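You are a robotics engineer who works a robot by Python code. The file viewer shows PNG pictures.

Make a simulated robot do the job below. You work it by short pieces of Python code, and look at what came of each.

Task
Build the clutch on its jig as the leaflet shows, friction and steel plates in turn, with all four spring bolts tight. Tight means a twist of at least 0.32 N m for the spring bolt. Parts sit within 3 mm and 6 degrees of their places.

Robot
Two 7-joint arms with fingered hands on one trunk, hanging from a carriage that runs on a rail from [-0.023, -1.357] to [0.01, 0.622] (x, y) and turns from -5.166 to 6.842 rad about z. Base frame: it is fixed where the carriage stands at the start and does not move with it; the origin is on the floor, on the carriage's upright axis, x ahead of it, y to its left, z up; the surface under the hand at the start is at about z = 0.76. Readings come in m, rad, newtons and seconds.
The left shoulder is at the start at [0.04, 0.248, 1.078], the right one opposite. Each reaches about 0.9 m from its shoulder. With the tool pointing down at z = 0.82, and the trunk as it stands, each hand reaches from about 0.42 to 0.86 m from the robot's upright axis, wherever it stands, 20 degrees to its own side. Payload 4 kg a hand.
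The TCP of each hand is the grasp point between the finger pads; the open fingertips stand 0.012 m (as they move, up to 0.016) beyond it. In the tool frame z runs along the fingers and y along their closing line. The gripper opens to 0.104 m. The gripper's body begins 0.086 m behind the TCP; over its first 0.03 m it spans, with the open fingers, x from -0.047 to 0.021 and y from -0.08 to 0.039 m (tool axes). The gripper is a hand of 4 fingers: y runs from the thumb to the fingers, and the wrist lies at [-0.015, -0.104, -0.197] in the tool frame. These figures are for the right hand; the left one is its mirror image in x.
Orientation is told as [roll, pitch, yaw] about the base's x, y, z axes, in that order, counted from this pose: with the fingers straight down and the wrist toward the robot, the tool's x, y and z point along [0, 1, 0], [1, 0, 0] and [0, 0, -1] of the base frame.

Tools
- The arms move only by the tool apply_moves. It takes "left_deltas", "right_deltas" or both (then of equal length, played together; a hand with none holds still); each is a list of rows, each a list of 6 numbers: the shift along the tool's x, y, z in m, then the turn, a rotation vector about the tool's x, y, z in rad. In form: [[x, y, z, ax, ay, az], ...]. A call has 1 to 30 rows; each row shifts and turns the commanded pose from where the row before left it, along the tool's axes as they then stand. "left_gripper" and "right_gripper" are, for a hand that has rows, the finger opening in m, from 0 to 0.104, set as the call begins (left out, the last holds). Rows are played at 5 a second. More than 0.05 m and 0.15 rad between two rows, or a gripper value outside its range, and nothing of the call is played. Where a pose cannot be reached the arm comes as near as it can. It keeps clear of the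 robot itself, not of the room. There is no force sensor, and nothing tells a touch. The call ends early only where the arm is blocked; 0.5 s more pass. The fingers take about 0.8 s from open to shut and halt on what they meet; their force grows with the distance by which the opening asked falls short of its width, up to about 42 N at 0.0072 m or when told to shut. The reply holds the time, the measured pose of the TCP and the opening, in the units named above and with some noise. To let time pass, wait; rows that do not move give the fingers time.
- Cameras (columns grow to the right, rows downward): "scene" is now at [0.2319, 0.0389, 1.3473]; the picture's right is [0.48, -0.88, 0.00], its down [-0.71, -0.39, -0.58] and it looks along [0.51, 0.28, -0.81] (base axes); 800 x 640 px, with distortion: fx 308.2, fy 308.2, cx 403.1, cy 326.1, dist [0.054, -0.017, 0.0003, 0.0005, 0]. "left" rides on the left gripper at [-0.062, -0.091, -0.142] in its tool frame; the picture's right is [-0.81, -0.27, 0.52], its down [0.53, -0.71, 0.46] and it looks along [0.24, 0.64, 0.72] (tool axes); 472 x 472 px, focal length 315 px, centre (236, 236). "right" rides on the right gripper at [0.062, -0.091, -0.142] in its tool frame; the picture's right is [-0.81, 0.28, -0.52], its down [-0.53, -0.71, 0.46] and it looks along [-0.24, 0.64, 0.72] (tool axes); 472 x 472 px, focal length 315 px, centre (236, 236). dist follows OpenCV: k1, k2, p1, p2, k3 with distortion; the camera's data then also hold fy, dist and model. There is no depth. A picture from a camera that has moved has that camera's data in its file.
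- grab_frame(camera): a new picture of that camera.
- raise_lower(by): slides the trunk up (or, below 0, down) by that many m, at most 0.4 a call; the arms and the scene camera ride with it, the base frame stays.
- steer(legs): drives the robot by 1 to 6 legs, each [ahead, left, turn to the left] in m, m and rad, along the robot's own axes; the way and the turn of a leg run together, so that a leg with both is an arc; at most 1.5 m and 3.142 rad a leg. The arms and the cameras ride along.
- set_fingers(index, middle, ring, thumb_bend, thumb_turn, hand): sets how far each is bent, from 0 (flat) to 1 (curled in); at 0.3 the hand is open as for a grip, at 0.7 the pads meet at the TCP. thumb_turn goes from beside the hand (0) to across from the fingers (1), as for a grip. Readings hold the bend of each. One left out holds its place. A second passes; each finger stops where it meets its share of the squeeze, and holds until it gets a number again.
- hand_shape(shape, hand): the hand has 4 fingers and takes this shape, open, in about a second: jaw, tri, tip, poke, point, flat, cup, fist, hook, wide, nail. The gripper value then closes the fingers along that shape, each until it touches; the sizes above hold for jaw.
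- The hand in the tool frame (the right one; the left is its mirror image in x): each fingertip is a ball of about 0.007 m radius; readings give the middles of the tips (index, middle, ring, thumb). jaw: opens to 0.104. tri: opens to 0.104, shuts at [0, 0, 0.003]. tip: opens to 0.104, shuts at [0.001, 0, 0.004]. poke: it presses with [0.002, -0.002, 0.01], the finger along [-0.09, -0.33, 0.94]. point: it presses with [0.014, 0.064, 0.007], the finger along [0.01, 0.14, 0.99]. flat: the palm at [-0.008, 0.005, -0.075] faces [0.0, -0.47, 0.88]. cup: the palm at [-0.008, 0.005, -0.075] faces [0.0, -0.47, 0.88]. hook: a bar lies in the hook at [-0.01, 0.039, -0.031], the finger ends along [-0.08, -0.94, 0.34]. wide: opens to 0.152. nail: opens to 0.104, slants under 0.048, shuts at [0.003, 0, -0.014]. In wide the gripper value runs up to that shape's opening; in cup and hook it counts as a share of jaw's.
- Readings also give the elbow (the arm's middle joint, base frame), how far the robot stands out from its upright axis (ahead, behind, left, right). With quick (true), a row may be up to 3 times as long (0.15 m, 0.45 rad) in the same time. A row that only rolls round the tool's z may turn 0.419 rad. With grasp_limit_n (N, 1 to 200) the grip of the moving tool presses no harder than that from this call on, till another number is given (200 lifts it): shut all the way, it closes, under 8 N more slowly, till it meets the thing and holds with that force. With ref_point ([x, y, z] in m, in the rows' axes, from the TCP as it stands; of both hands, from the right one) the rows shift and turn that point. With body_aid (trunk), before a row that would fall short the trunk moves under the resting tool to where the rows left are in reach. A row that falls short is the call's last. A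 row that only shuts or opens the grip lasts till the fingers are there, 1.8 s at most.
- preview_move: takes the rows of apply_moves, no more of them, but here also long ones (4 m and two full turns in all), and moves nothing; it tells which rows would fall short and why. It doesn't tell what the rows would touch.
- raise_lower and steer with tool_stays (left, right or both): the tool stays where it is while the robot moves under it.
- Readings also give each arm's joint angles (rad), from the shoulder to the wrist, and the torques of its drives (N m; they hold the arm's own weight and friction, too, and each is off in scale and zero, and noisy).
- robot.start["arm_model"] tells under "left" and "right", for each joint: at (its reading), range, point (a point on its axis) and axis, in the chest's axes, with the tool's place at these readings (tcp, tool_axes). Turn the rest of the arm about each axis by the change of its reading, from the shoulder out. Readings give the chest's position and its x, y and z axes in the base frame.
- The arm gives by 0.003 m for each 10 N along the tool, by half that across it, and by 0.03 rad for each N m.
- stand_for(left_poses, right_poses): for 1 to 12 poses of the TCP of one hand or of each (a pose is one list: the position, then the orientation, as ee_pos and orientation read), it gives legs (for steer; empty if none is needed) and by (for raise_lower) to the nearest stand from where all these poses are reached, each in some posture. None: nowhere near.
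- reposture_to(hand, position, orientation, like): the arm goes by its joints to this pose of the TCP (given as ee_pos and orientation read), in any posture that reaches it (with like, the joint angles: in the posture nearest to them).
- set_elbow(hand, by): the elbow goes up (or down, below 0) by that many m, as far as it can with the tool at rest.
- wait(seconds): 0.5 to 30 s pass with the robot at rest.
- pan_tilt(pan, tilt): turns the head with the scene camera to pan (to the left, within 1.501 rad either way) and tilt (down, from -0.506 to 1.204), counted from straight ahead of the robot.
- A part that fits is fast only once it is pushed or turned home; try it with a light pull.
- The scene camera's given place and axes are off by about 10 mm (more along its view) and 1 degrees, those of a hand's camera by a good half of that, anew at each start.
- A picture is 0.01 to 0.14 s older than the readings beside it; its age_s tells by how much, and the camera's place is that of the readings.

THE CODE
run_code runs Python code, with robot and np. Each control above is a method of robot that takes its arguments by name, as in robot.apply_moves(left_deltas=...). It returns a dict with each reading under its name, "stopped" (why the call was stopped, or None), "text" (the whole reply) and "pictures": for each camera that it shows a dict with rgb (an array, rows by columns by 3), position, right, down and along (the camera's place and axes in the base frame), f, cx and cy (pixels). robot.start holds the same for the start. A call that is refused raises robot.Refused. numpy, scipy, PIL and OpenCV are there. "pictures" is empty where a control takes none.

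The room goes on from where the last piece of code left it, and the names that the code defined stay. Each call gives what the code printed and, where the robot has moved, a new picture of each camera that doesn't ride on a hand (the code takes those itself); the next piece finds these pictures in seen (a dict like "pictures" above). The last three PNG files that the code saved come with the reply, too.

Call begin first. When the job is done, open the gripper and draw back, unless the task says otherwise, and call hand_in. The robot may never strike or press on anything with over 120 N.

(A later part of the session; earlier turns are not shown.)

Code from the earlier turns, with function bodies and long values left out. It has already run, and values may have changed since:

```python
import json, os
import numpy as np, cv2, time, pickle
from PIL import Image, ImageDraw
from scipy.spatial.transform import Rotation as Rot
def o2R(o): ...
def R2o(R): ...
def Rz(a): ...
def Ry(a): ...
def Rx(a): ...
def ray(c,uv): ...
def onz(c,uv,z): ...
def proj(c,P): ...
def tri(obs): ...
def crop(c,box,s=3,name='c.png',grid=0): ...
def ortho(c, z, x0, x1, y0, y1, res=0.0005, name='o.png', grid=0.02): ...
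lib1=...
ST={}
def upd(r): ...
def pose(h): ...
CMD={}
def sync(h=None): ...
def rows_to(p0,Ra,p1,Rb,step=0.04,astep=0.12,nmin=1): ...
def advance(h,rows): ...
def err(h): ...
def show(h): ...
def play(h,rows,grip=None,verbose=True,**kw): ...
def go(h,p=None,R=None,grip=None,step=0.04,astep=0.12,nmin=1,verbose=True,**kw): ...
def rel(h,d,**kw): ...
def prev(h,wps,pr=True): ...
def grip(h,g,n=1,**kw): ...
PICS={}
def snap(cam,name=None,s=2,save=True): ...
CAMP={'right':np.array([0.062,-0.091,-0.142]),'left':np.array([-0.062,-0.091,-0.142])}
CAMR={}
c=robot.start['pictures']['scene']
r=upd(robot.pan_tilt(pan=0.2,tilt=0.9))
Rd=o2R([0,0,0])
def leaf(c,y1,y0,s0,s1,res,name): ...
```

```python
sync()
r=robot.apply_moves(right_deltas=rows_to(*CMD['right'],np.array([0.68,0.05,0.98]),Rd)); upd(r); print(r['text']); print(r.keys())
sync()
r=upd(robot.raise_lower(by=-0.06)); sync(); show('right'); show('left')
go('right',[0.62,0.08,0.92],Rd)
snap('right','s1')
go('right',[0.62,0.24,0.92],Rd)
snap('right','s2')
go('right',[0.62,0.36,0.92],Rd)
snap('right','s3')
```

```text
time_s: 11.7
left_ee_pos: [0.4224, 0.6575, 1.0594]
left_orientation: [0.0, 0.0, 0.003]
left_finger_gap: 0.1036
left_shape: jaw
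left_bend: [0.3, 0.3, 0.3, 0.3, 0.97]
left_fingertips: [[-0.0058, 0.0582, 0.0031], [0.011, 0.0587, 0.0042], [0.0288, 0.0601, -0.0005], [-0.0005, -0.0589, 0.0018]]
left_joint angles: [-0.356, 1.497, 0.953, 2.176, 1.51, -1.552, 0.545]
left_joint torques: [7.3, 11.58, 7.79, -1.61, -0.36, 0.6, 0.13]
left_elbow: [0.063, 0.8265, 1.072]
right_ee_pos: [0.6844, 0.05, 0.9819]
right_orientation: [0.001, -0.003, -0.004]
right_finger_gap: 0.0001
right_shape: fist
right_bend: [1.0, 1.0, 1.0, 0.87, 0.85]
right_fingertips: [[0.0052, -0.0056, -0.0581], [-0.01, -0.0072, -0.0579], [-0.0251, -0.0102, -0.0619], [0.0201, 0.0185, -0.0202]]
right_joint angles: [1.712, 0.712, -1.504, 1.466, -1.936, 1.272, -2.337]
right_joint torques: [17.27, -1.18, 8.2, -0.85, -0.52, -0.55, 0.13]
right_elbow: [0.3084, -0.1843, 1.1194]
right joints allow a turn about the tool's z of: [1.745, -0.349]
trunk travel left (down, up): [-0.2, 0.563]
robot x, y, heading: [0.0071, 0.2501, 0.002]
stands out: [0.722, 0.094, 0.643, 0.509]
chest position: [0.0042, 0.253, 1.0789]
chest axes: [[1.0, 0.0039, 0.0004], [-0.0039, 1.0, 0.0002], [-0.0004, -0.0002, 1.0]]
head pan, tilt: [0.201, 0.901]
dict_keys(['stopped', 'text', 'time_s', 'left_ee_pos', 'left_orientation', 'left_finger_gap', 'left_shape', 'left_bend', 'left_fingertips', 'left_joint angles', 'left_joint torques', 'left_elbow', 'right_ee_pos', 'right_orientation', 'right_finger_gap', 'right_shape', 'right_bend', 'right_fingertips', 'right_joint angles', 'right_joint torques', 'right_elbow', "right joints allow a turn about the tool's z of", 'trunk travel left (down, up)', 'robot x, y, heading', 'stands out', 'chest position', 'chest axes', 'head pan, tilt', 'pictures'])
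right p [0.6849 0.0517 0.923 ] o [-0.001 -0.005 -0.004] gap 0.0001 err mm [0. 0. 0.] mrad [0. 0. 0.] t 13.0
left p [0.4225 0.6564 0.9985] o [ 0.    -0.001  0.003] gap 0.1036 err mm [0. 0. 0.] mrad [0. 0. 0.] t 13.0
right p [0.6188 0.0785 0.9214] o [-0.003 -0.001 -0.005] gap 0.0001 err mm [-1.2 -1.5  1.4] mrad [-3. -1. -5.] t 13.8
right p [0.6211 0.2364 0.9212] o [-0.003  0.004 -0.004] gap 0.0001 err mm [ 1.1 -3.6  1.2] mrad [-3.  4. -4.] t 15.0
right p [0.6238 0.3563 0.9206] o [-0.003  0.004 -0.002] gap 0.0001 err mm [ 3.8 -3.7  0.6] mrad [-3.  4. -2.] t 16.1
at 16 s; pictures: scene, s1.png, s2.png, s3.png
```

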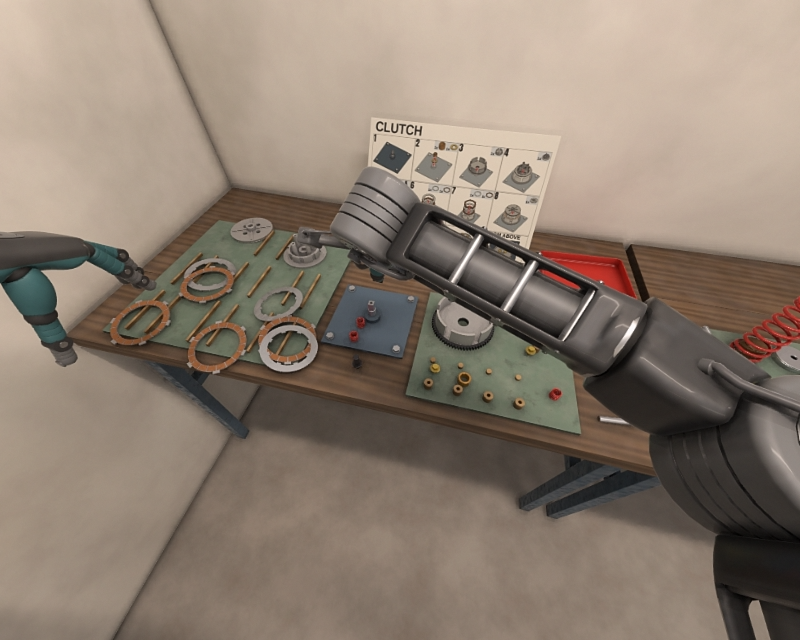

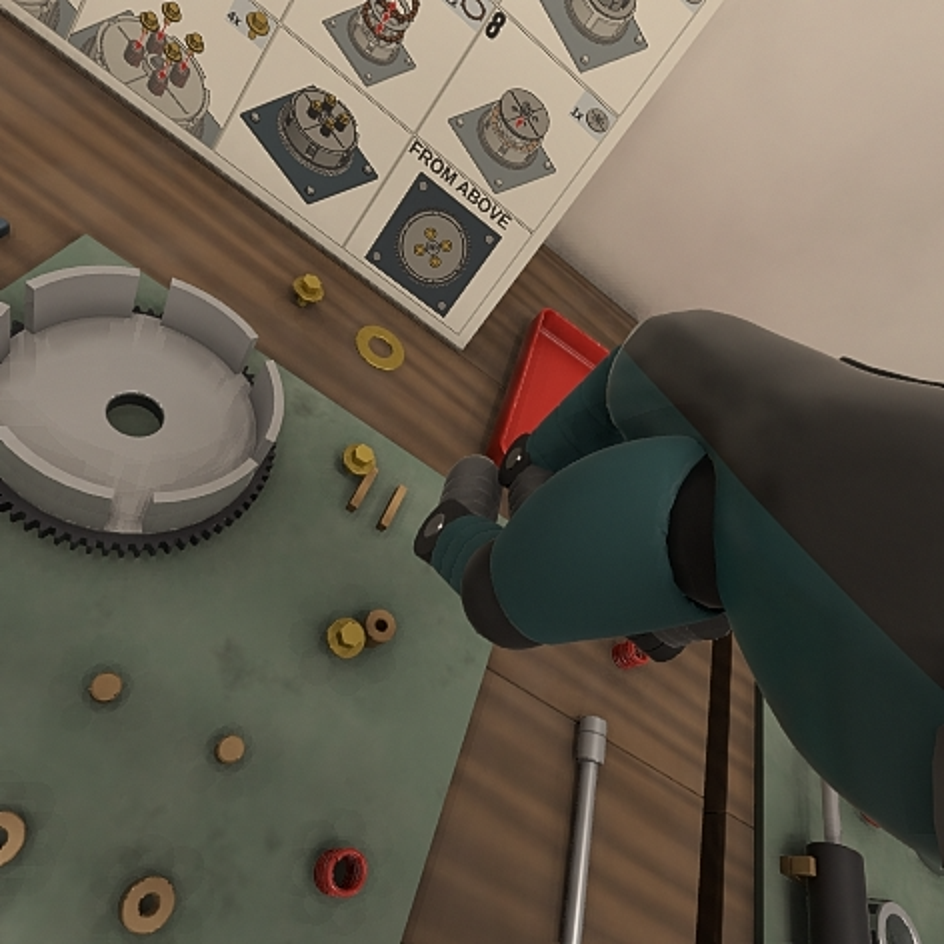

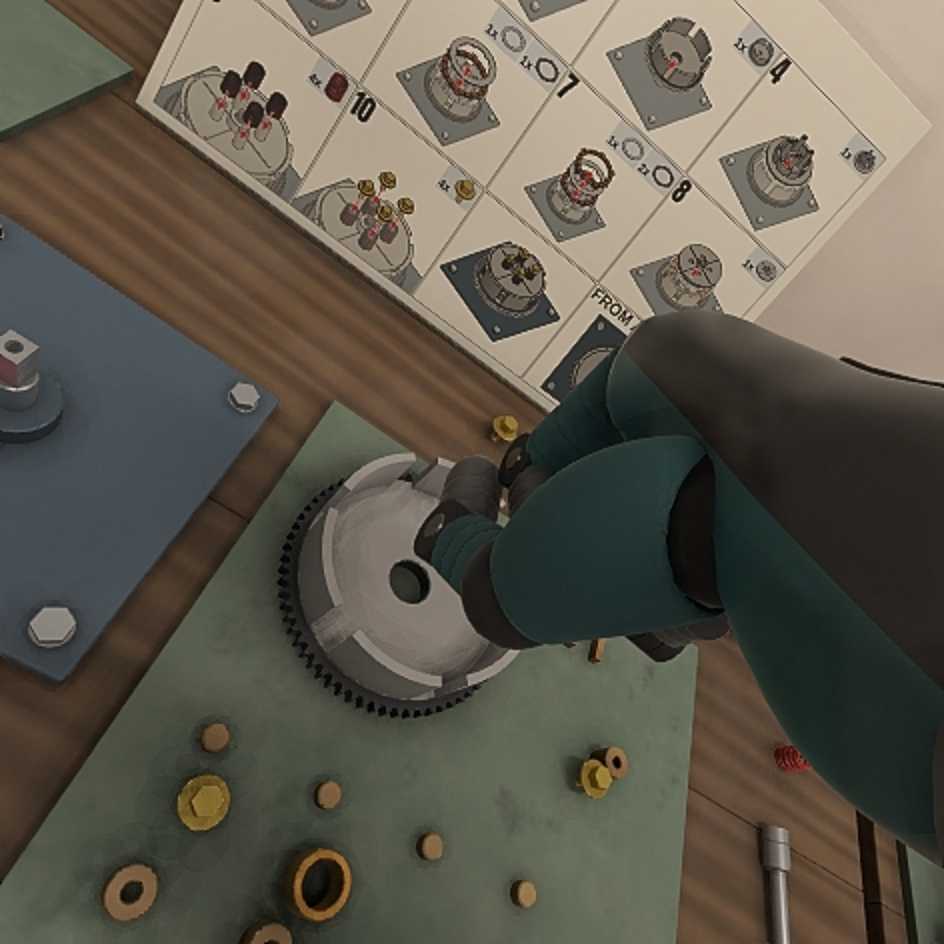

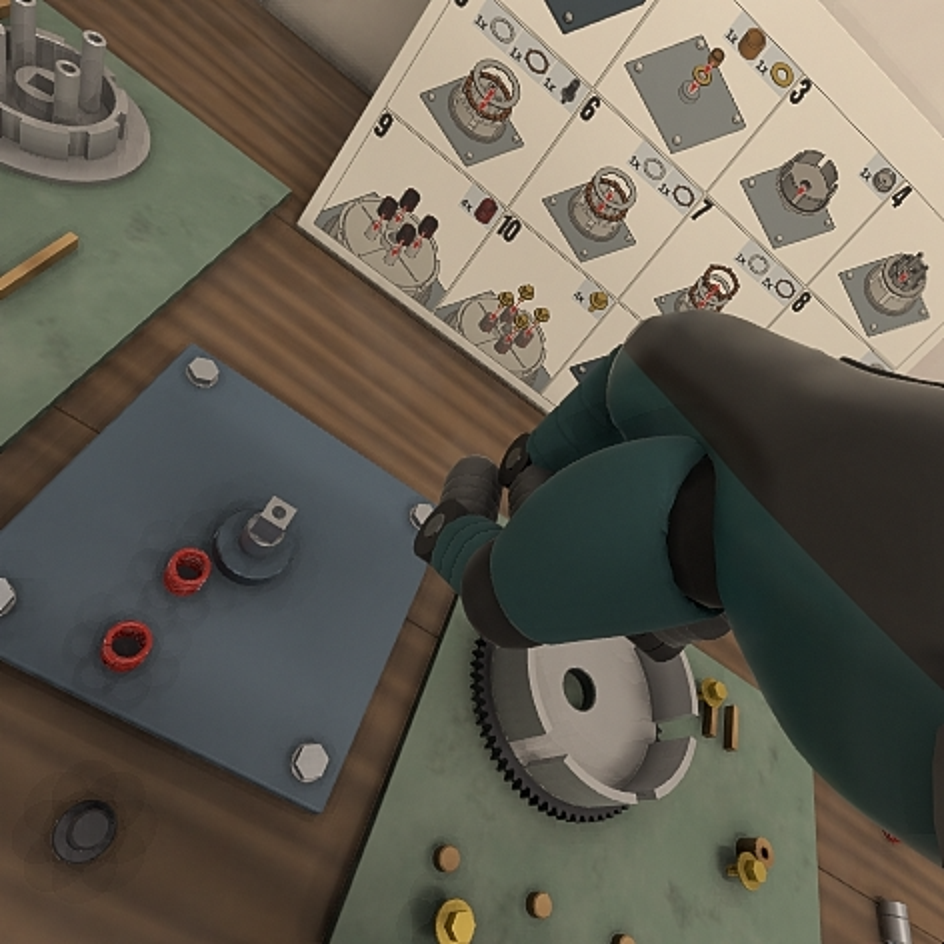

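```python
for i in range(6):
    r=upd(robot.wait(seconds=0.5))
    c=robot.grab_frame(camera='right')['pictures']['right']
    p,R=pose('right')
    print(p,ST['right_orientation'],c['position'],c['along'],c['right'],R.T@(c['position']-p),ST['right_joint angles'],ST['chest position'],ST['right_joint torques'])
print(open('now.json').read()[:1500]); print(os.listdir('pics')[:20])
```

```text
[0.6236 0.357  0.9214] [-0.001, 0.003, -0.002] [0.5357 0.4194 1.0641] [ 0.6422 -0.2465 -0.7259] [ 0.2727 -0.8116  0.5167] [ 0.0621 -0.0885 -0.1425] [1.744, 0.024, -1.522, 1.208, -2.028, 1.445, -1.934] [0.0052, 0.2524, 1.0178] [17.82, 1.05, 7.67, -1.41, -0.59, -0.33, 0.04]
[0.6236 0.3571 0.9213] [-0.001, 0.003, -0.002] [0.5352 0.4183 1.0643] [ 0.6419 -0.2461 -0.7263] [ 0.2732 -0.8115  0.5165] [ 0.0609 -0.089  -0.1428] [1.744, 0.024, -1.522, 1.208, -2.028, 1.445, -1.934] [0.0051, 0.2525, 1.0178] [17.85, 0.78, 7.33, -1.34, -0.61, -0.34, 0.08]
[0.6236 0.3571 0.9214] [-0.001, 0.003, -0.002] [0.5352 0.4183 1.0643] [ 0.6419 -0.2461 -0.7262] [ 0.2731 -0.8115  0.5164] [ 0.0609 -0.089  -0.1427] [1.744, 0.024, -1.522, 1.208, -2.028, 1.445, -1.934] [0.0051, 0.2526, 1.0178] [17.92, 0.45, 7.42, -1.51, -0.62, -0.35, 0.03]
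[0.6236 0.3572 0.9214] [-0.001, 0.003, -0.002] [0.5351 0.4184 1.0643] [ 0.6419 -0.2461 -0.7262] [ 0.2732 -0.8115  0.5165] [ 0.0609 -0.0891 -0.1427] [1.744, 0.024, -1.522, 1.208, -2.028, 1.445, -1.934] [0.0051, 0.2526, 1.0178] [17.95, 0.51, 7.59, -1.62, -0.61, -0.33, 0.05]
[0.6236 0.3572 0.9214] [-0.001, 0.003, -0.002] [0.5351 0.4184 1.0643] [ 0.642  -0.246  -0.7262] [ 0.2732 -0.8115  0.5165] [ 0.0609 -0.0891 -0.1427] [1.744, 0.024, -1.522, 1.208, -2.028, 1.445, -1.934] [0.0051, 0.2526, 1.0178] [17.9, 0.88, 7.41, -1.67, -0.6, -0.35, 0.05]
[0.6236 0.3572 0.9214] [-0.001, 0.003, -0.002] [0.5351 0.4184 1.0643] [ 0.642  -0.246  -0.7262] [ 0.2732 -0.8115  0.5164] [ 0.0609 -0.0891 -0.1427] [1.744, 0.024, -1.522, 1.208, -2.028, 1.445, -1.934] [0.0051, 0.2526, 1.0178] [17.93, 0.81, 7.44, -1.53, -0.64, -0.35, 0.08]
{"scene": "pics/029_scene"}
['001_scene.png', '020_scene.png', '028_right.json', '015_right.json', '002_left.png', '000_scene.png', '010_right.json', '039_right.json', '000_left.json', '003_right.png', '029_scene.png', '015_right.png', '000_left.png', '039_right.png', '020_scene.json', '019_right.png', '000_scene.json', '035_right.png', '011_left.png', '005_scene.png']
at 19 s; pictures: scene
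```

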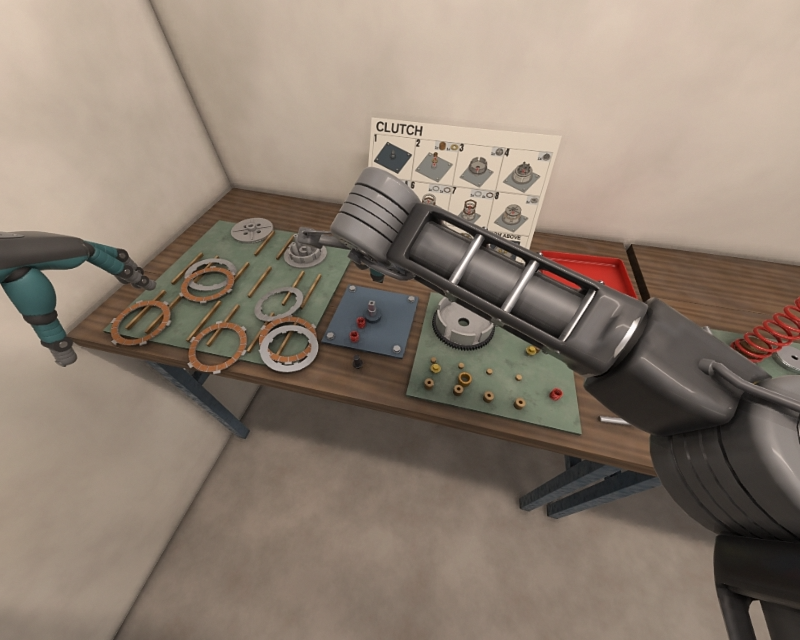

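```python
lib2 = r'''
LOG=[]
def extra(r):
    return [l for l in r['text'].split('\n') if l.split(':')[0] not in r]
def play(h,rows,grip=None,verbose=True,**kw):
    r=None
    for i in range(0,len(rows),30):
        a={h+'_deltas':rows[i:i+30]}
        if grip is not None and i==0: a[h+'_gripper']=float(grip)
        r=upd(robot.apply_moves(**a,**kw)); advance(h,rows[i:i+30])
        LOG.append({k:v for k,v in r.items() if k not in('pictures','text')})
        ex=extra(r); odd=[k for k in r if k not in robot.start and 'allow a turn' not in k]
        if ex or odd: print('NOTE',ex,{k:r[k] for k in odd})
        if r['stopped']:
            print('STOPPED',r['stopped']); show(h); sync(h); return r
        if np.linalg.norm(err(h)[0])>0.015 or np.linalg.norm(err(h)[1])>0.08:
            show(h); sync(h); raise RuntimeError('far off')
    if verbose: show(h)
    return r
def mv(h,p=None,R=None,fix=0,verbose=True,tol=0.0007,atol=0.004,**kw):
    # free-air move from the measured pose, with corrections
    p=CMD[h][0].copy() if p is None else np.array(p,float); R=CMD[h][1].copy() if R is None else R
    sync(h); r=go(h,p,R,verbose=False,**kw); kw.pop('grip',None); kw.pop('nmin',None)
    for i in range(fix):
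        e,er=err(h)
        if np.linalg.norm(e)<tol and np.linalg.norm(er)<atol: break
        sync(h); r=go(h,p,R,verbose=False,**kw)
    if verbose: show(h)
    return r
def ok(h,wps):
    sync(h); r=prev(h,wps,pr=False); good=r['text'].startswith('every row')
    if not good: print(r['text'].split('\n')[0])
    return good
'''
open('lib2.py','w').write(lib2); exec(lib2)
calR=[PICS[k] for k in ('lf1','lf2','lf3','s1','s2','s3')]
poses=[([0.60,0.32,0.93],[0,0,0.5]),([0.64,0.30,0.93],[0,-0.35,0.5]),([0.56,0.28,0.93],[0,0.3,0.3]),([0.58,0.24,0.93],[-0.35,0,0.3]),
([0.60,0.22,0.93],[0.3,0,0.6]),([0.62,0.18,0.93],[0,0,1.0]),([0.66,0.12,0.93],[0,-0.2,1.3]),([0.60,0.10,0.93],[0,0.2,0.8]),([0.55,0.12,0.93],[0,0.2,0.0]),([0.55,0.2,0.93],[0,0,-0.3]),([0.62,0.2,0.94],[0.2,-0.3,-0.2]),([0.58,0.3,0.98],[0,0,0.2])]
for i,(p,o) in enumerate(poses):
    if ok('right',[(p,o2R(o))]):
        mv('right',p,o2R(o)); upd(robot.wait(seconds=0.5)); calR.append(snap('right','cr%d'%i,save=False))
def sheet(cs,name,n=4,s=1):
    W=int(472*s); im=Image.new('RGB',(W*n,W*((len(cs)+n-1)//n)))
    for i,c in enumerate(cs): im.paste(Image.fromarray(c['rgb']).resize((W,W),Image.BICUBIC),((i%n)*W,(i//n)*W))
    im.save(name)
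sheet(calR[6:],'a.png')
```

```text
right p [0.5966 0.3203 0.9284] o [-0.003 -0.009  0.503] gap 0.0001 err mm [-3.4  0.3 -1.6] mrad [ 2. -9.  3.] t 20.5
right p [0.6378 0.3014 0.9298] o [ 0.004 -0.346  0.498] gap 0.0001 err mm [-2.2  1.4 -0.2] mrad [ 1.  5. -1.] t 22.1
right p [0.5593 0.2827 0.9304] o [-0.002  0.3    0.306] gap 0.0001 err mm [-0.7  2.7  0.4] mrad [-2. -1.  7.] t 24.2
right p [0.581  0.2396 0.9299] o [-0.35   0.003  0.299] gap 0.0001 err mm [ 1.  -0.4 -0.1] mrad [-1.  3. -1.] t 25.8
right p [0.5987 0.2209 0.9321] o [ 0.299 -0.005  0.598] gap 0.0001 err mm [-1.3  0.9  2.1] mrad [ 2. -5. -2.] t 28.0
right hand would fall short: row 1 (row 1: joint 7 at its end (1 is at the shoulder); short by 0.022 m and 0.244 rad; another posture of the arm reaches the last pose; with body_aid the robot looks for a place from which the rows are in reach)
right hand would fall short: row 1 (row 1: joint 7 at its end (1 is at the shoulder); short by 0.088 m and 0.559 rad; another posture of the arm reaches the last pose; with body_aid the robot looks for a place from which the rows are in reach)
right hand would fall short: row 1 (row 1: joint 7 at its end (1 is at the shoulder); short by 0.034 m and 0.122 rad; another posture of the arm reaches the last pose; with body_aid the robot looks for a place from which the rows are in reach)
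right p [0.5512 0.1183 0.9287] o [-0.002  0.196 -0.003] gap 0.0001 err mm [ 1.2 -1.7 -1.3] mrad [-2. -4. -3.] t 30.0
right p [0.5482 0.1979 0.93  ] o [ 0.    -0.002 -0.301] gap 0.0001 err mm [-1.8 -2.1 -0. ] mrad [-1. -2. -1.] t 31.7
right p [0.6211 0.2025 0.9399] o [ 0.198 -0.295 -0.197] gap 0.0001 err mm [ 1.1  2.5 -0.1] mrad [-1.  5.  2.] t 33.4
right p [0.5818 0.3014 0.9799] o [ 0.002 -0.006  0.203] gap 0.0001 err mm [ 1.8  1.4 -0.1] mrad [ 3. -5.  3.] t 35.4
at 36 s; pictures: scene, a.png
```

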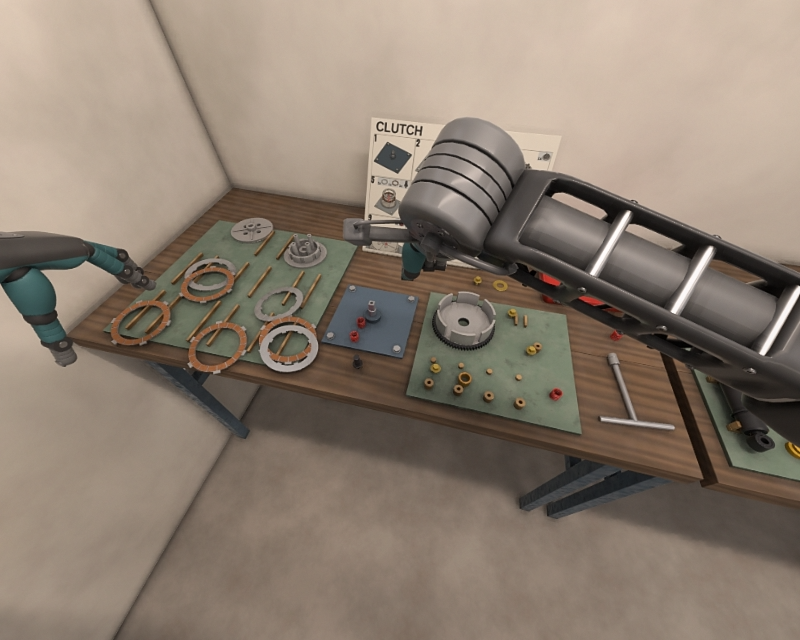

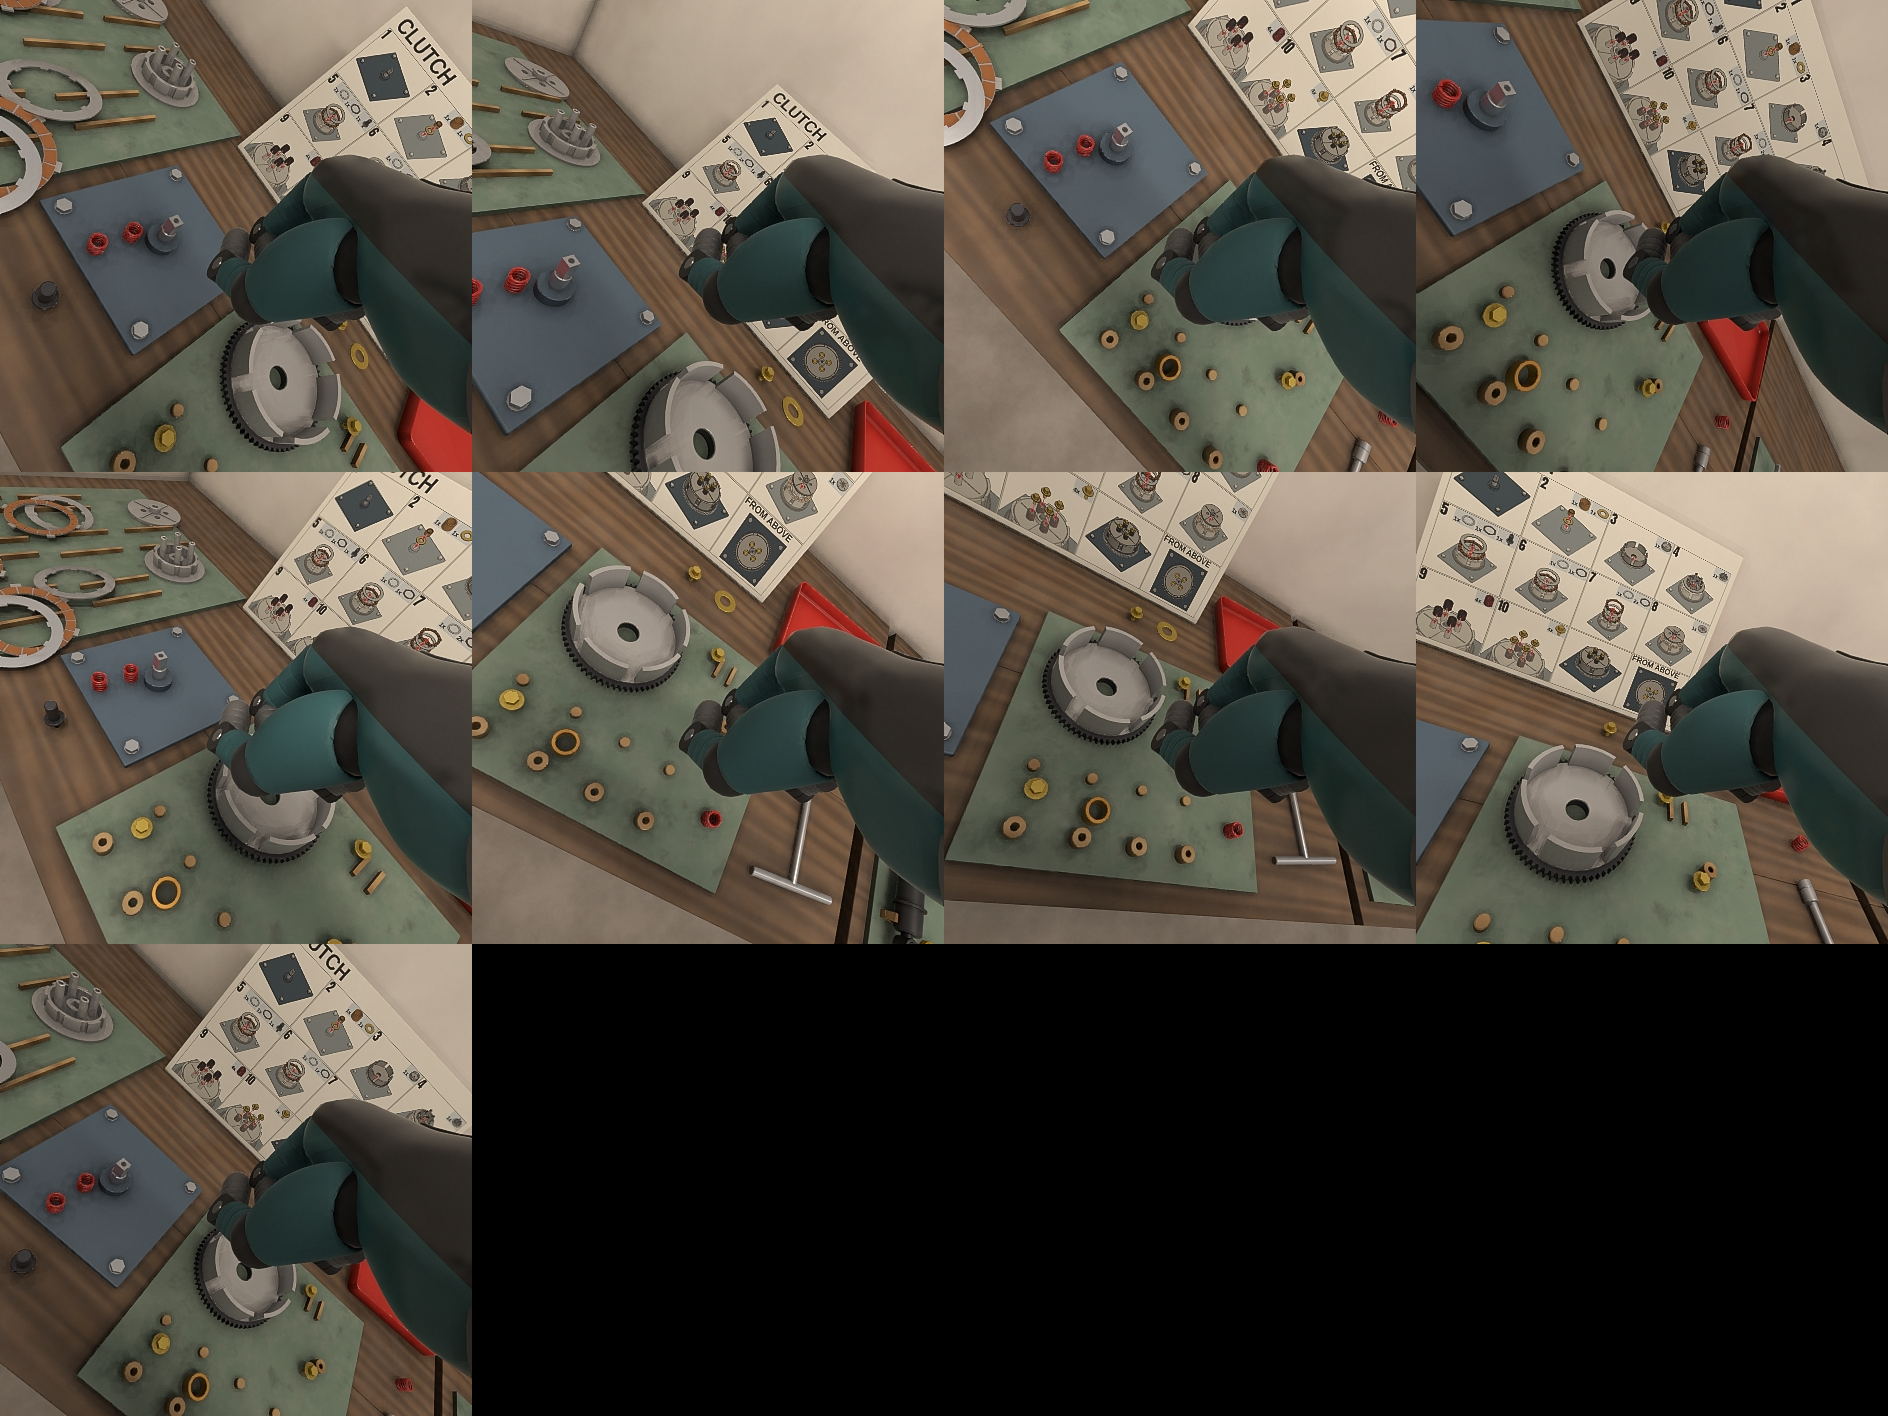

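```python
mv('right',[0.55,0.0,1.0],o2R([0,0,0.0]))
upd(robot.hand_shape(shape='fist',hand='left'))
calL=[]
poses=[([0.55,0.66,0.95],[0,0,0]),([0.60,0.60,0.93],[0,0,-0.4]),([0.60,0.52,0.93],[0,0,-0.8]),([0.62,0.50,0.93],[0,-0.3,-0.4]),([0.55,0.48,0.93],[0.0,0.3,-0.2]),([0.58,0.46,0.93],[0.35,0,-0.2]),([0.58,0.5,0.93],[-0.3,0,-0.5]),
([0.60,0.56,0.93],[0,0,0.4]),([0.66,0.66,0.93],[0,-0.2,0.6]),([0.60,0.78,0.93],[0,0,0.5]),([0.70,0.84,0.93],[0,0,0.6]),([0.74,0.70,0.93],[0,0,0.2]),([0.56,0.85,0.93],[0,0.1,0.3])]
for i,(p,o) in enumerate(poses):
    if ok('left',[(p,o2R(o))]):
        mv('left',p,o2R(o)); upd(robot.wait(seconds=0.5)); calL.append(snap('left','cl%d'%i,save=False)); print(ST['left_elbow'],ST['stands out'])
        if ST['stands out'][2]+0.25>1.0: break
sheet(calL,'a.png')
```

```text
right p [ 0.5488 -0.0002  1.002 ] o [ 0.002  0.    -0.003] gap 0.0001 err mm [-1.2 -0.2  2. ] mrad [ 2. -0. -3.] t 38.1
left p [0.5507 0.6569 0.9488] o [-0.001  0.004  0.002] gap 0.0 err mm [ 0.7 -3.1 -1.2] mrad [-1.  4.  2.] t 41.0
[0.1241, 0.8032, 1.1031] [0.591, 0.094, 0.627, 0.588]
left p [0.6013 0.6039 0.9313] o [ 0.003 -0.001 -0.401] gap 0.0 err mm [1.3 3.9 1.3] mrad [ 2. -2. -1.] t 42.7
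[0.1797, 0.7788, 1.1267] [0.648, 0.094, 0.601, 0.588]
left p [0.5992 0.5179 0.9312] o [ 0.001  0.004 -0.804] gap 0.0 err mm [-0.8 -2.1  1.2] mrad [ 4.  2. -4.] t 44.4
[0.2165, 0.752, 1.1293] [0.651, 0.094, 0.578, 0.588]
left p [0.6177 0.5019 0.9276] o [-0.005 -0.303 -0.399] gap 0.0 err mm [-2.3  1.9 -2.4] mrad [-6. -1. -0.] t 46.3
[0.1845, 0.7623, 1.1476] [0.642, 0.094, 0.593, 0.588]
left p [0.5498 0.4803 0.9319] o [-0.004  0.3   -0.205] gap 0.0 err mm [-0.2  0.3  1.9] mrad [-4.  1. -4.] t 48.4
[0.225, 0.7028, 1.1966] [0.616, 0.094, 0.533, 0.588]
left p [0.5791 0.4595 0.9293] o [ 0.352  0.003 -0.2  ] gap 0.0 err mm [-0.9 -0.5 -0.7] mrad [ 3.  3. -0.] t 50.2
[0.2432, 0.6913, 1.1962] [0.616, 0.094, 0.516, 0.588]
left p [0.582  0.4993 0.9303] o [-0.301 -0.001 -0.495] gap 0.0 err mm [ 2.  -0.7  0.3] mrad [-1. -0.  5.] t 52.4
[0.2066, 0.7656, 1.1198] [0.642, 0.094, 0.589, 0.589]
left p [0.5986 0.5608 0.9308] o [-0.004 -0.005  0.398] gap 0.0 err mm [-1.4  0.8  0.8] mrad [-2. -6. -2.] t 55.6
[0.2001, 0.7155, 1.2016] [0.638, 0.094, 0.546, 0.588]
left p [0.6614 0.6595 0.9302] o [ 0.01  -0.198  0.598] gap 0.0 err mm [ 1.4 -0.5  0.2] mrad [ 7.  7. -0.] t 57.2
[0.2209, 0.7189, 1.1844] [0.692, 0.094, 0.548, 0.588]
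left p [0.601  0.7798 0.9297] o [0.    0.002 0.5  ] gap 0.0 err mm [ 1.  -0.2 -0.3] mrad [-1.  2.  0.] t 59.0
[0.1524, 0.7831, 1.1418] [0.641, 0.094, 0.604, 0.588]
left p [0.6967 0.8381 0.9301] o [-0.004 -0.004  0.603] gap 0.0 err mm [-3.3 -1.9  0.1] mrad [-1. -6.  3.] t 61.2
[0.2565, 0.7179, 1.13] [0.738, 0.094, 0.638, 0.588]
left p [0.7391 0.7038 0.9318] o [0.009 0.005 0.197] gap 0.0 err mm [-0.9  3.8  1.8] mrad [ 8.  7. -3.] t 63.1
[0.283, 0.6925, 1.1291] [0.779, 0.094, 0.519, 0.588]
left p [0.5609 0.8476 0.9267] o [-0.007  0.093  0.297] gap 0.0 err mm [ 0.9 -2.4 -3.3] mrad [-5. -9. -2.] t 65.3
[0.1245, 0.8074, 1.0992] [0.609, 0.094, 0.648, 0.588]
at 66 s; pictures: scene, a.png
```

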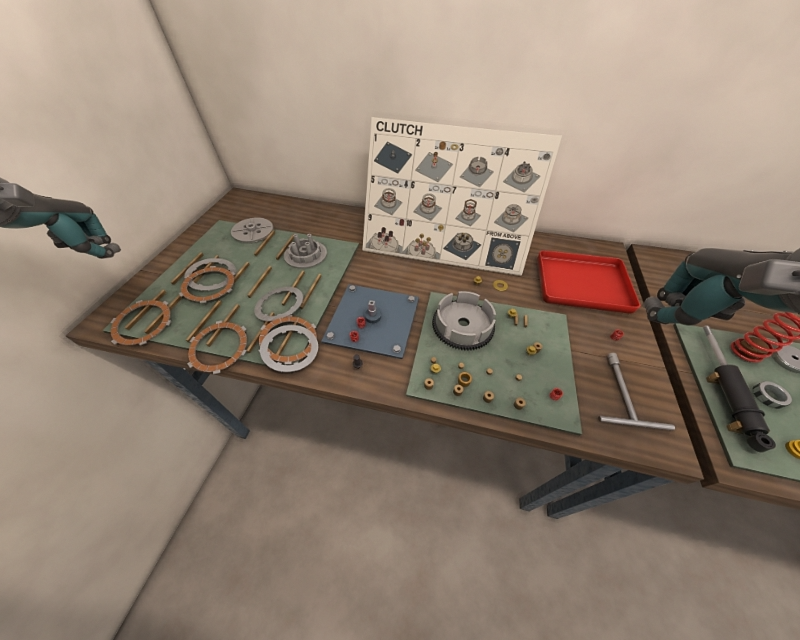

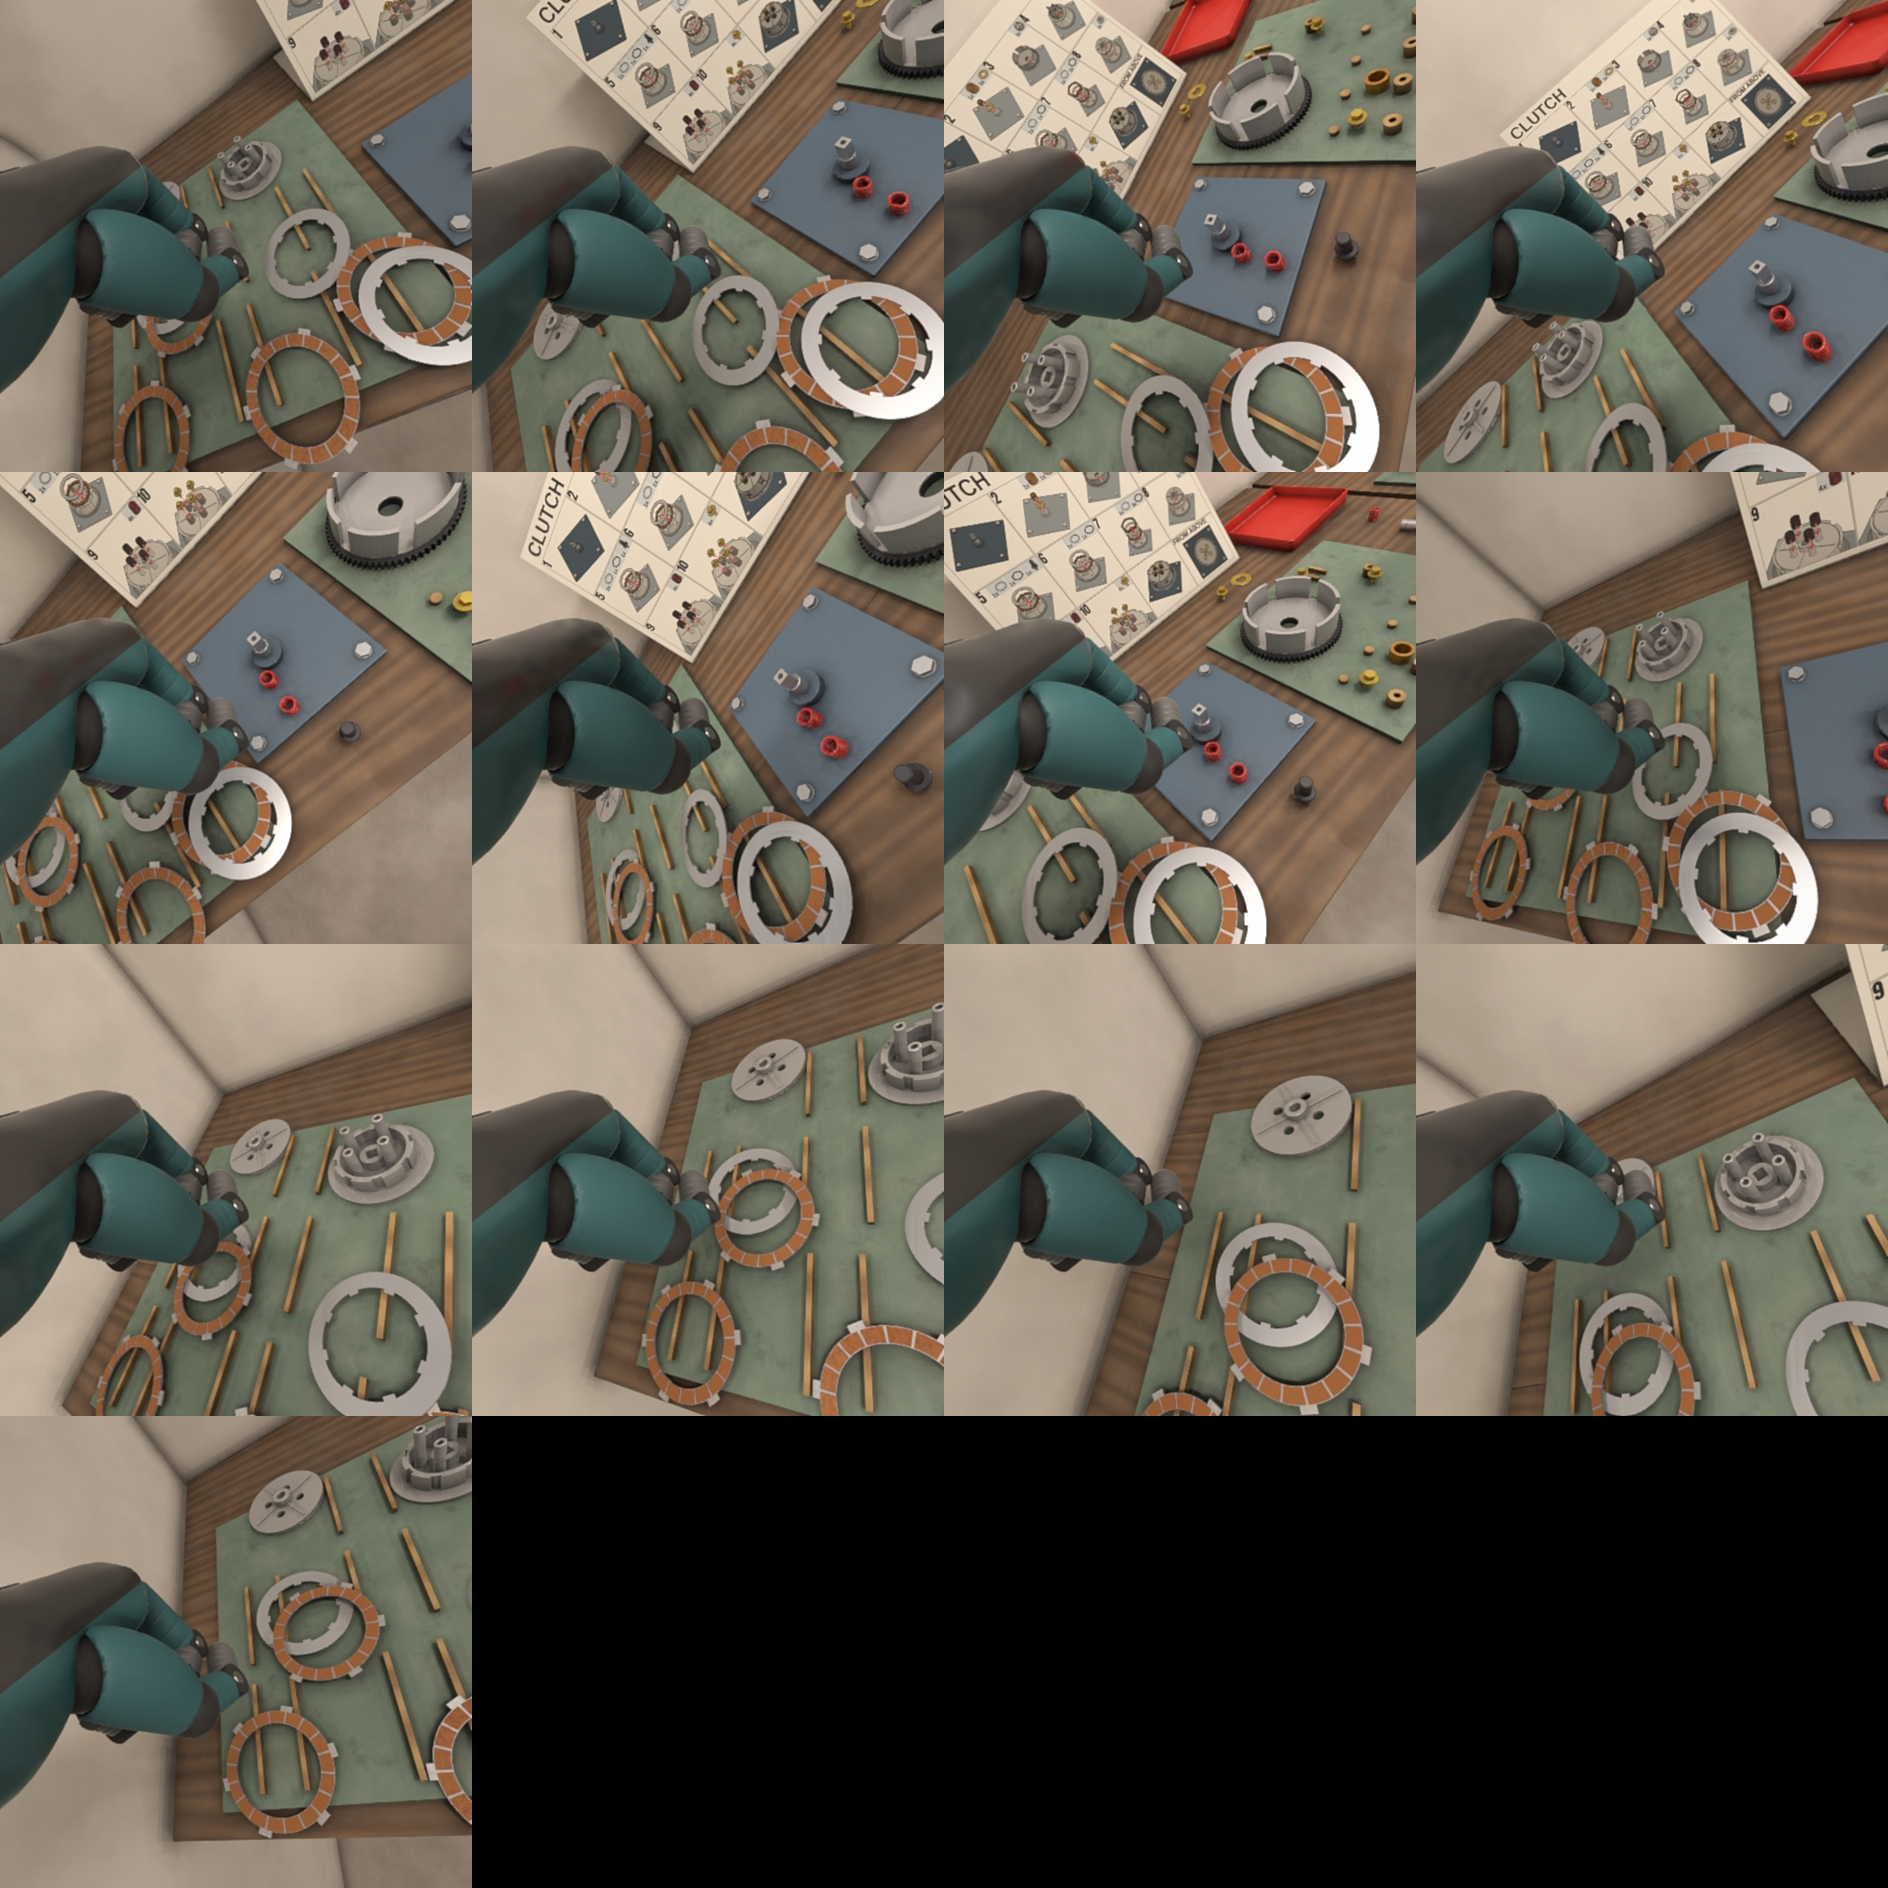

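```python
from scipy.optimize import least_squares
from scipy.sparse import lil_matrix
sift=cv2.SIFT_create(contrastThreshold=0.02)
def handmask(cam):
    m=np.full((472,472),255,np.uint8)
    poly=np.array([[200,275],[205,250],[228,222],[250,210],[305,165],[325,148],[370,152],[472,180],[472,440],[420,410],[370,345],[325,338],[260,330],[228,312]])
    if cam=='left': poly[:,0]=471-poly[:,0]
    cv2.fillPoly(m,[poly.astype(np.int32)],0)
    return cv2.erode(m,np.ones((9,9),np.uint8))
def feats(c,mask=None):
    g=cv2.cvtColor(c['rgb'],cv2.COLOR_RGB2GRAY); g=cv2.resize(g,None,fx=2,fy=2,interpolation=cv2.INTER_CUBIC)
    m=None if mask is None else cv2.resize(mask,None,fx=2,fy=2,interpolation=cv2.INTER_NEAREST)
    k,d=sift.detectAndCompute(g,m)
    keep=[i for i,x in enumerate(k) if x.size<24]
    d=d[keep]; d=np.sqrt(d/d.sum(1,keepdims=True))
    return (np.array([k[i].pt for i in keep])-0.25+0.5)/2-0.5,d.astype(np.float32)
allc=calR+calL
F=[feats(c,handmask(c['cam'])) for c in allc]
print([len(f[0]) for f in F])
bf=cv2.BFMatcher()
par={}
def find(a):
    while par.setdefault(a,a)!=a: a=par[a]
    return a
npair=0
for i in range(len(allc)):
    for j in range(i+1,len(allc)):
        ms=bf.knnMatch(F[i][1],F[j][1],k=2)
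        ms=[m for m,n in ms if m.distance<0.75*n.distance]
        if not ms: continue
        a=F[i][0][[m.queryIdx for m in ms]];b=F[j][0][[m.trainIdx for m in ms]]
        da=ray(allc[i],a);db=ray(allc[j],b);t=allc[j]['position']-allc[i]['position']
        n=np.cross(da,db);nn=np.linalg.norm(n,axis=1)+1e-9
        dist=np.abs(n@t)/nn
        s=np.einsum('ij,ij->i',np.cross(t,db),n)/nn**2
        P=allc[i]['position']+da*s[:,None]
        good=(dist<0.012)&(s>0.1)&(P[:,2]>0.73)&(P[:,2]<1.05)&(P[:,0]<1.12)&(nn>0.05)
        onleaf=np.abs((P[:,0]-0.885)*0.85-(P[:,2]-0.765)*0.53)<0.03
        good&=onleaf|(P[:,2]<0.83)
        for m,g in zip(ms,good):
            if g:
                A=(i,tuple(np.round(F[i][0][m.queryIdx],2)));B=(j,tuple(np.round(F[j][0][m.trainIdx],2)))
                par[find(A)]=find(B);npair+=1
tr={}
for k in list(par): tr.setdefault(find(k),[]).append(k)
tracks=[t for t in tr.values() if len(t)>=3 and len(set(a for a,b in t))==len(t)]
T2=[];P0=[]
for t in tracks:
    P,e=tri([(allc[i],np.array(uv)) for i,uv in t])
    if np.abs(e).max()<10: T2.append(t);P0.append(P)
print(npair,len(tracks),len(T2),sum(map(len,T2)))
```

```text
[3836, 4432, 4024, 3774, 4278, 4397, 3787, 3050, 3630, 4373, 4647, 3340, 3583, 5477, 3916, 1247, 1796, 1953, 1816, 1346, 1996, 2215, 1080, 554, 793, 500, 472, 788]
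29384 2759 2740 12893
at 66 s; pictures: none, as the robot has not moved
```

```python
import scipy.sparse as sp, scipy.sparse.linalg as spl
oi=np.array([i for t in T2 for i,uv in t]);oj=np.array([j for j,t in enumerate(T2) for _ in t]);ouv=np.array([uv for t in T2 for i,uv in t])
NC=len(allc); isL=np.array([c['cam']=='left' for c in allc]).astype(int)
# given mount, averaged
GM={}
for h in ('right','left'):
    cs=[c for c in allc if c['cam']==h]
    ps=np.array([c['tool'][1].T@(c['position']-c['tool'][0]) for c in cs])
    Rs=Rot.from_matrix([c['tool'][1].T@np.stack([c['right'],c['down'],c['along']],1) for c in cs])
    GM[h]=(ps.mean(0),Rs.mean().as_matrix()); print(h,ps.mean(0),ps.std(0),(Rs*Rs.mean().inv()).as_rotvec().std(0))
def toolavg(c):
    gp,gR=GM[c['cam']]
    Rc=Rot.from_matrix(np.stack([c['right'],c['down'],c['along']],1)).as_matrix()@gR.T
    R=Rot.from_matrix([Rc,c['tool'][1]]).mean().as_matrix()
    return 0.5*(c['position']-R@gp+c['tool'][0]),R
TP=np.array([toolavg(c)[0] for c in allc]);TR=np.array([toolavg(c)[1] for c in allc])
def unpack(x):
    m=x[:18].reshape(2,9);d=x[18:18+6*NC].reshape(NC,6);P=x[18+6*NC:].reshape(-1,3);return m,d,P
def res(x):
    m,d,P=unpack(x)
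    Rt=Rot.from_rotvec(d[:,3:]).as_matrix()@TR; pt=TP+d[:,:3]
    mp=np.array([GM['right'][0],GM['left'][0]])+m[:,:3]; mR=np.array([GM['right'][1],GM['left'][1]])@Rot.from_rotvec(m[:,3:6]).as_matrix()
    Rc=Rt@mR[isL]; pc=pt+np.einsum('nij,nj->ni',Rt,mp[isL])
    X=np.einsum('nji,nj->ni',Rc[oi],P[oj]-pc[oi]); k=isL[oi]
    uv=X[:,:2]/X[:,2:]*(315*(1+m[k,6:7]))+236+m[k,7:9]*315
    return np.concatenate([((uv-ouv)/0.4).ravel(),(d/[.0004,.0004,.0004,.001,.001,.001]).ravel(),(m/[.006,.006,.006,.012,.012,.012,.003,.002,.002]).ravel()])
def solve(x,it=12):
    n=len(oi)
    for _ in range(it):
        r=res(x); rows=[];cols=[];vals=[]
        ar=np.arange(2*n)
        for k in range(18):
            y=x.copy();y[k]+=1e-6;g=(res(y)-r)/1e-6;nz=np.nonzero(g)[0];rows.append(nz);cols.append(np.full(len(nz),k));vals.append(g[nz])
        for k in range(6):
            y=x.copy();y[18+k:18+6*NC:6]+=1e-6;g=(res(y)-r)/1e-6
            rows.append(ar);cols.append(18+6*np.repeat(oi,2)+k);vals.append(g[:2*n])
            rr=2*n+6*np.arange(NC)+k;rows.append(rr);cols.append(18+6*np.arange(NC)+k);vals.append(g[rr])
        for k in range(3):
            y=x.copy();y[18+6*NC+k::3]+=1e-6;g=(res(y)-r)/1e-6
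            rows.append(ar);cols.append(18+6*NC+3*np.repeat(oj,2)+k);vals.append(g[:2*n])
        J=sp.csr_matrix((np.concatenate(vals),(np.concatenate(rows),np.concatenate(cols))),shape=(len(r),len(x)))
        e2=(r[:2*n].reshape(-1,2)**2).sum(1); w=np.ones(len(r)); w[:2*n]=np.repeat(1/(1+e2/(2.0 if _>2 else 30)),2)
        H=(J.T@sp.diags(w)@J).tocsc()+sp.eye(len(x))*1.0
        x=x-spl.spsolve(H,J.T@(w*r))
    print('median px',np.median(np.sqrt(e2))*0.4)
    return x,H
x=np.concatenate([np.zeros(18+6*NC),np.array(P0).ravel()])
x,H=solve(x)
m,d,P=unpack(x); print(m); print('pose corr',d.std(0)); print(d[:,:3]*1000)
E=np.zeros((len(x),18));E[:18]=np.eye(18);print(np.sqrt(np.diag(spl.splu(H).solve(E)[:18])).reshape(2,9))
```

```text
right [ 0.0619 -0.0898 -0.1422] [0.001  0.001  0.0009] [0.0014 0.0012 0.0013]
left [-0.0623 -0.0905 -0.1416] [0.0008 0.0007 0.0009] [0.0011 0.0013 0.0014]
median px 0.18921058765416698
[[ 0.0026 -0.001  -0.0042 -0.0055 -0.0027 -0.0135  0.0002 -0.0019 -0.0017]
 [-0.0075 -0.0015  0.0033 -0.0038 -0.0047 -0.0047  0.0009 -0.0014 -0.0015]]
pose corr [0.0004 0.0004 0.0004 0.0006 0.0006 0.0006]
[[ 0.1562  0.3599  0.0343]
 [ 0.1226 -0.2586  0.7885]
 [-0.1099 -0.4382  0.4239]
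 [-0.4868  0.3642 -0.1265]
 [ 0.1406 -0.1994 -0.0806]
 [-0.4984  0.1684  0.0882]
 [-0.2177  0.8376  0.1001]
 [-0.4318  0.6038 -0.3986]
 [ 0.7536 -0.0002  0.2778]
 [ 0.4188 -0.472  -0.3352]
 [ 0.6248  0.1656 -0.7436]
 [-0.3496 -0.359   0.1799]
 [ 0.2603  0.1504 -0.3332]
 [-0.2078 -0.2664 -0.2786]
 [-0.3859 -0.0796  0.2046]
 [-0.0025  0.1023  0.1395]
 [ 0.2332 -0.9047 -0.0463]
 [-0.2699  0.5846 -0.2474]
 [ 0.5157 -0.1075  0.5852]
 [-0.0342 -0.4531  0.3646]
 [ 0.274   0.1832  0.6257]
 [ 0.0633  0.36   -0.2157]
 [-0.5388  0.0949 -0.6717]
 [ 0.0796  0.182   0.1538]
 [-0.5429 -0.1447 -0.322 ]
 [ 0.3485 -0.4225 -0.1161]
 [ 0.0202 -0.2029 -0.2267]
 [ 0.0648  0.1518  0.1763]]
[[0.0003 0.0003 0.0005 0.0007 0.0007 0.0005 0.0006 0.0004 0.0004]
 [0.0003 0.0003 0.0005 0.0007 0.0007 0.0006 0.0007 0.0005 0.0005]]
at 66 s; pictures: none, as the robot has not moved
```

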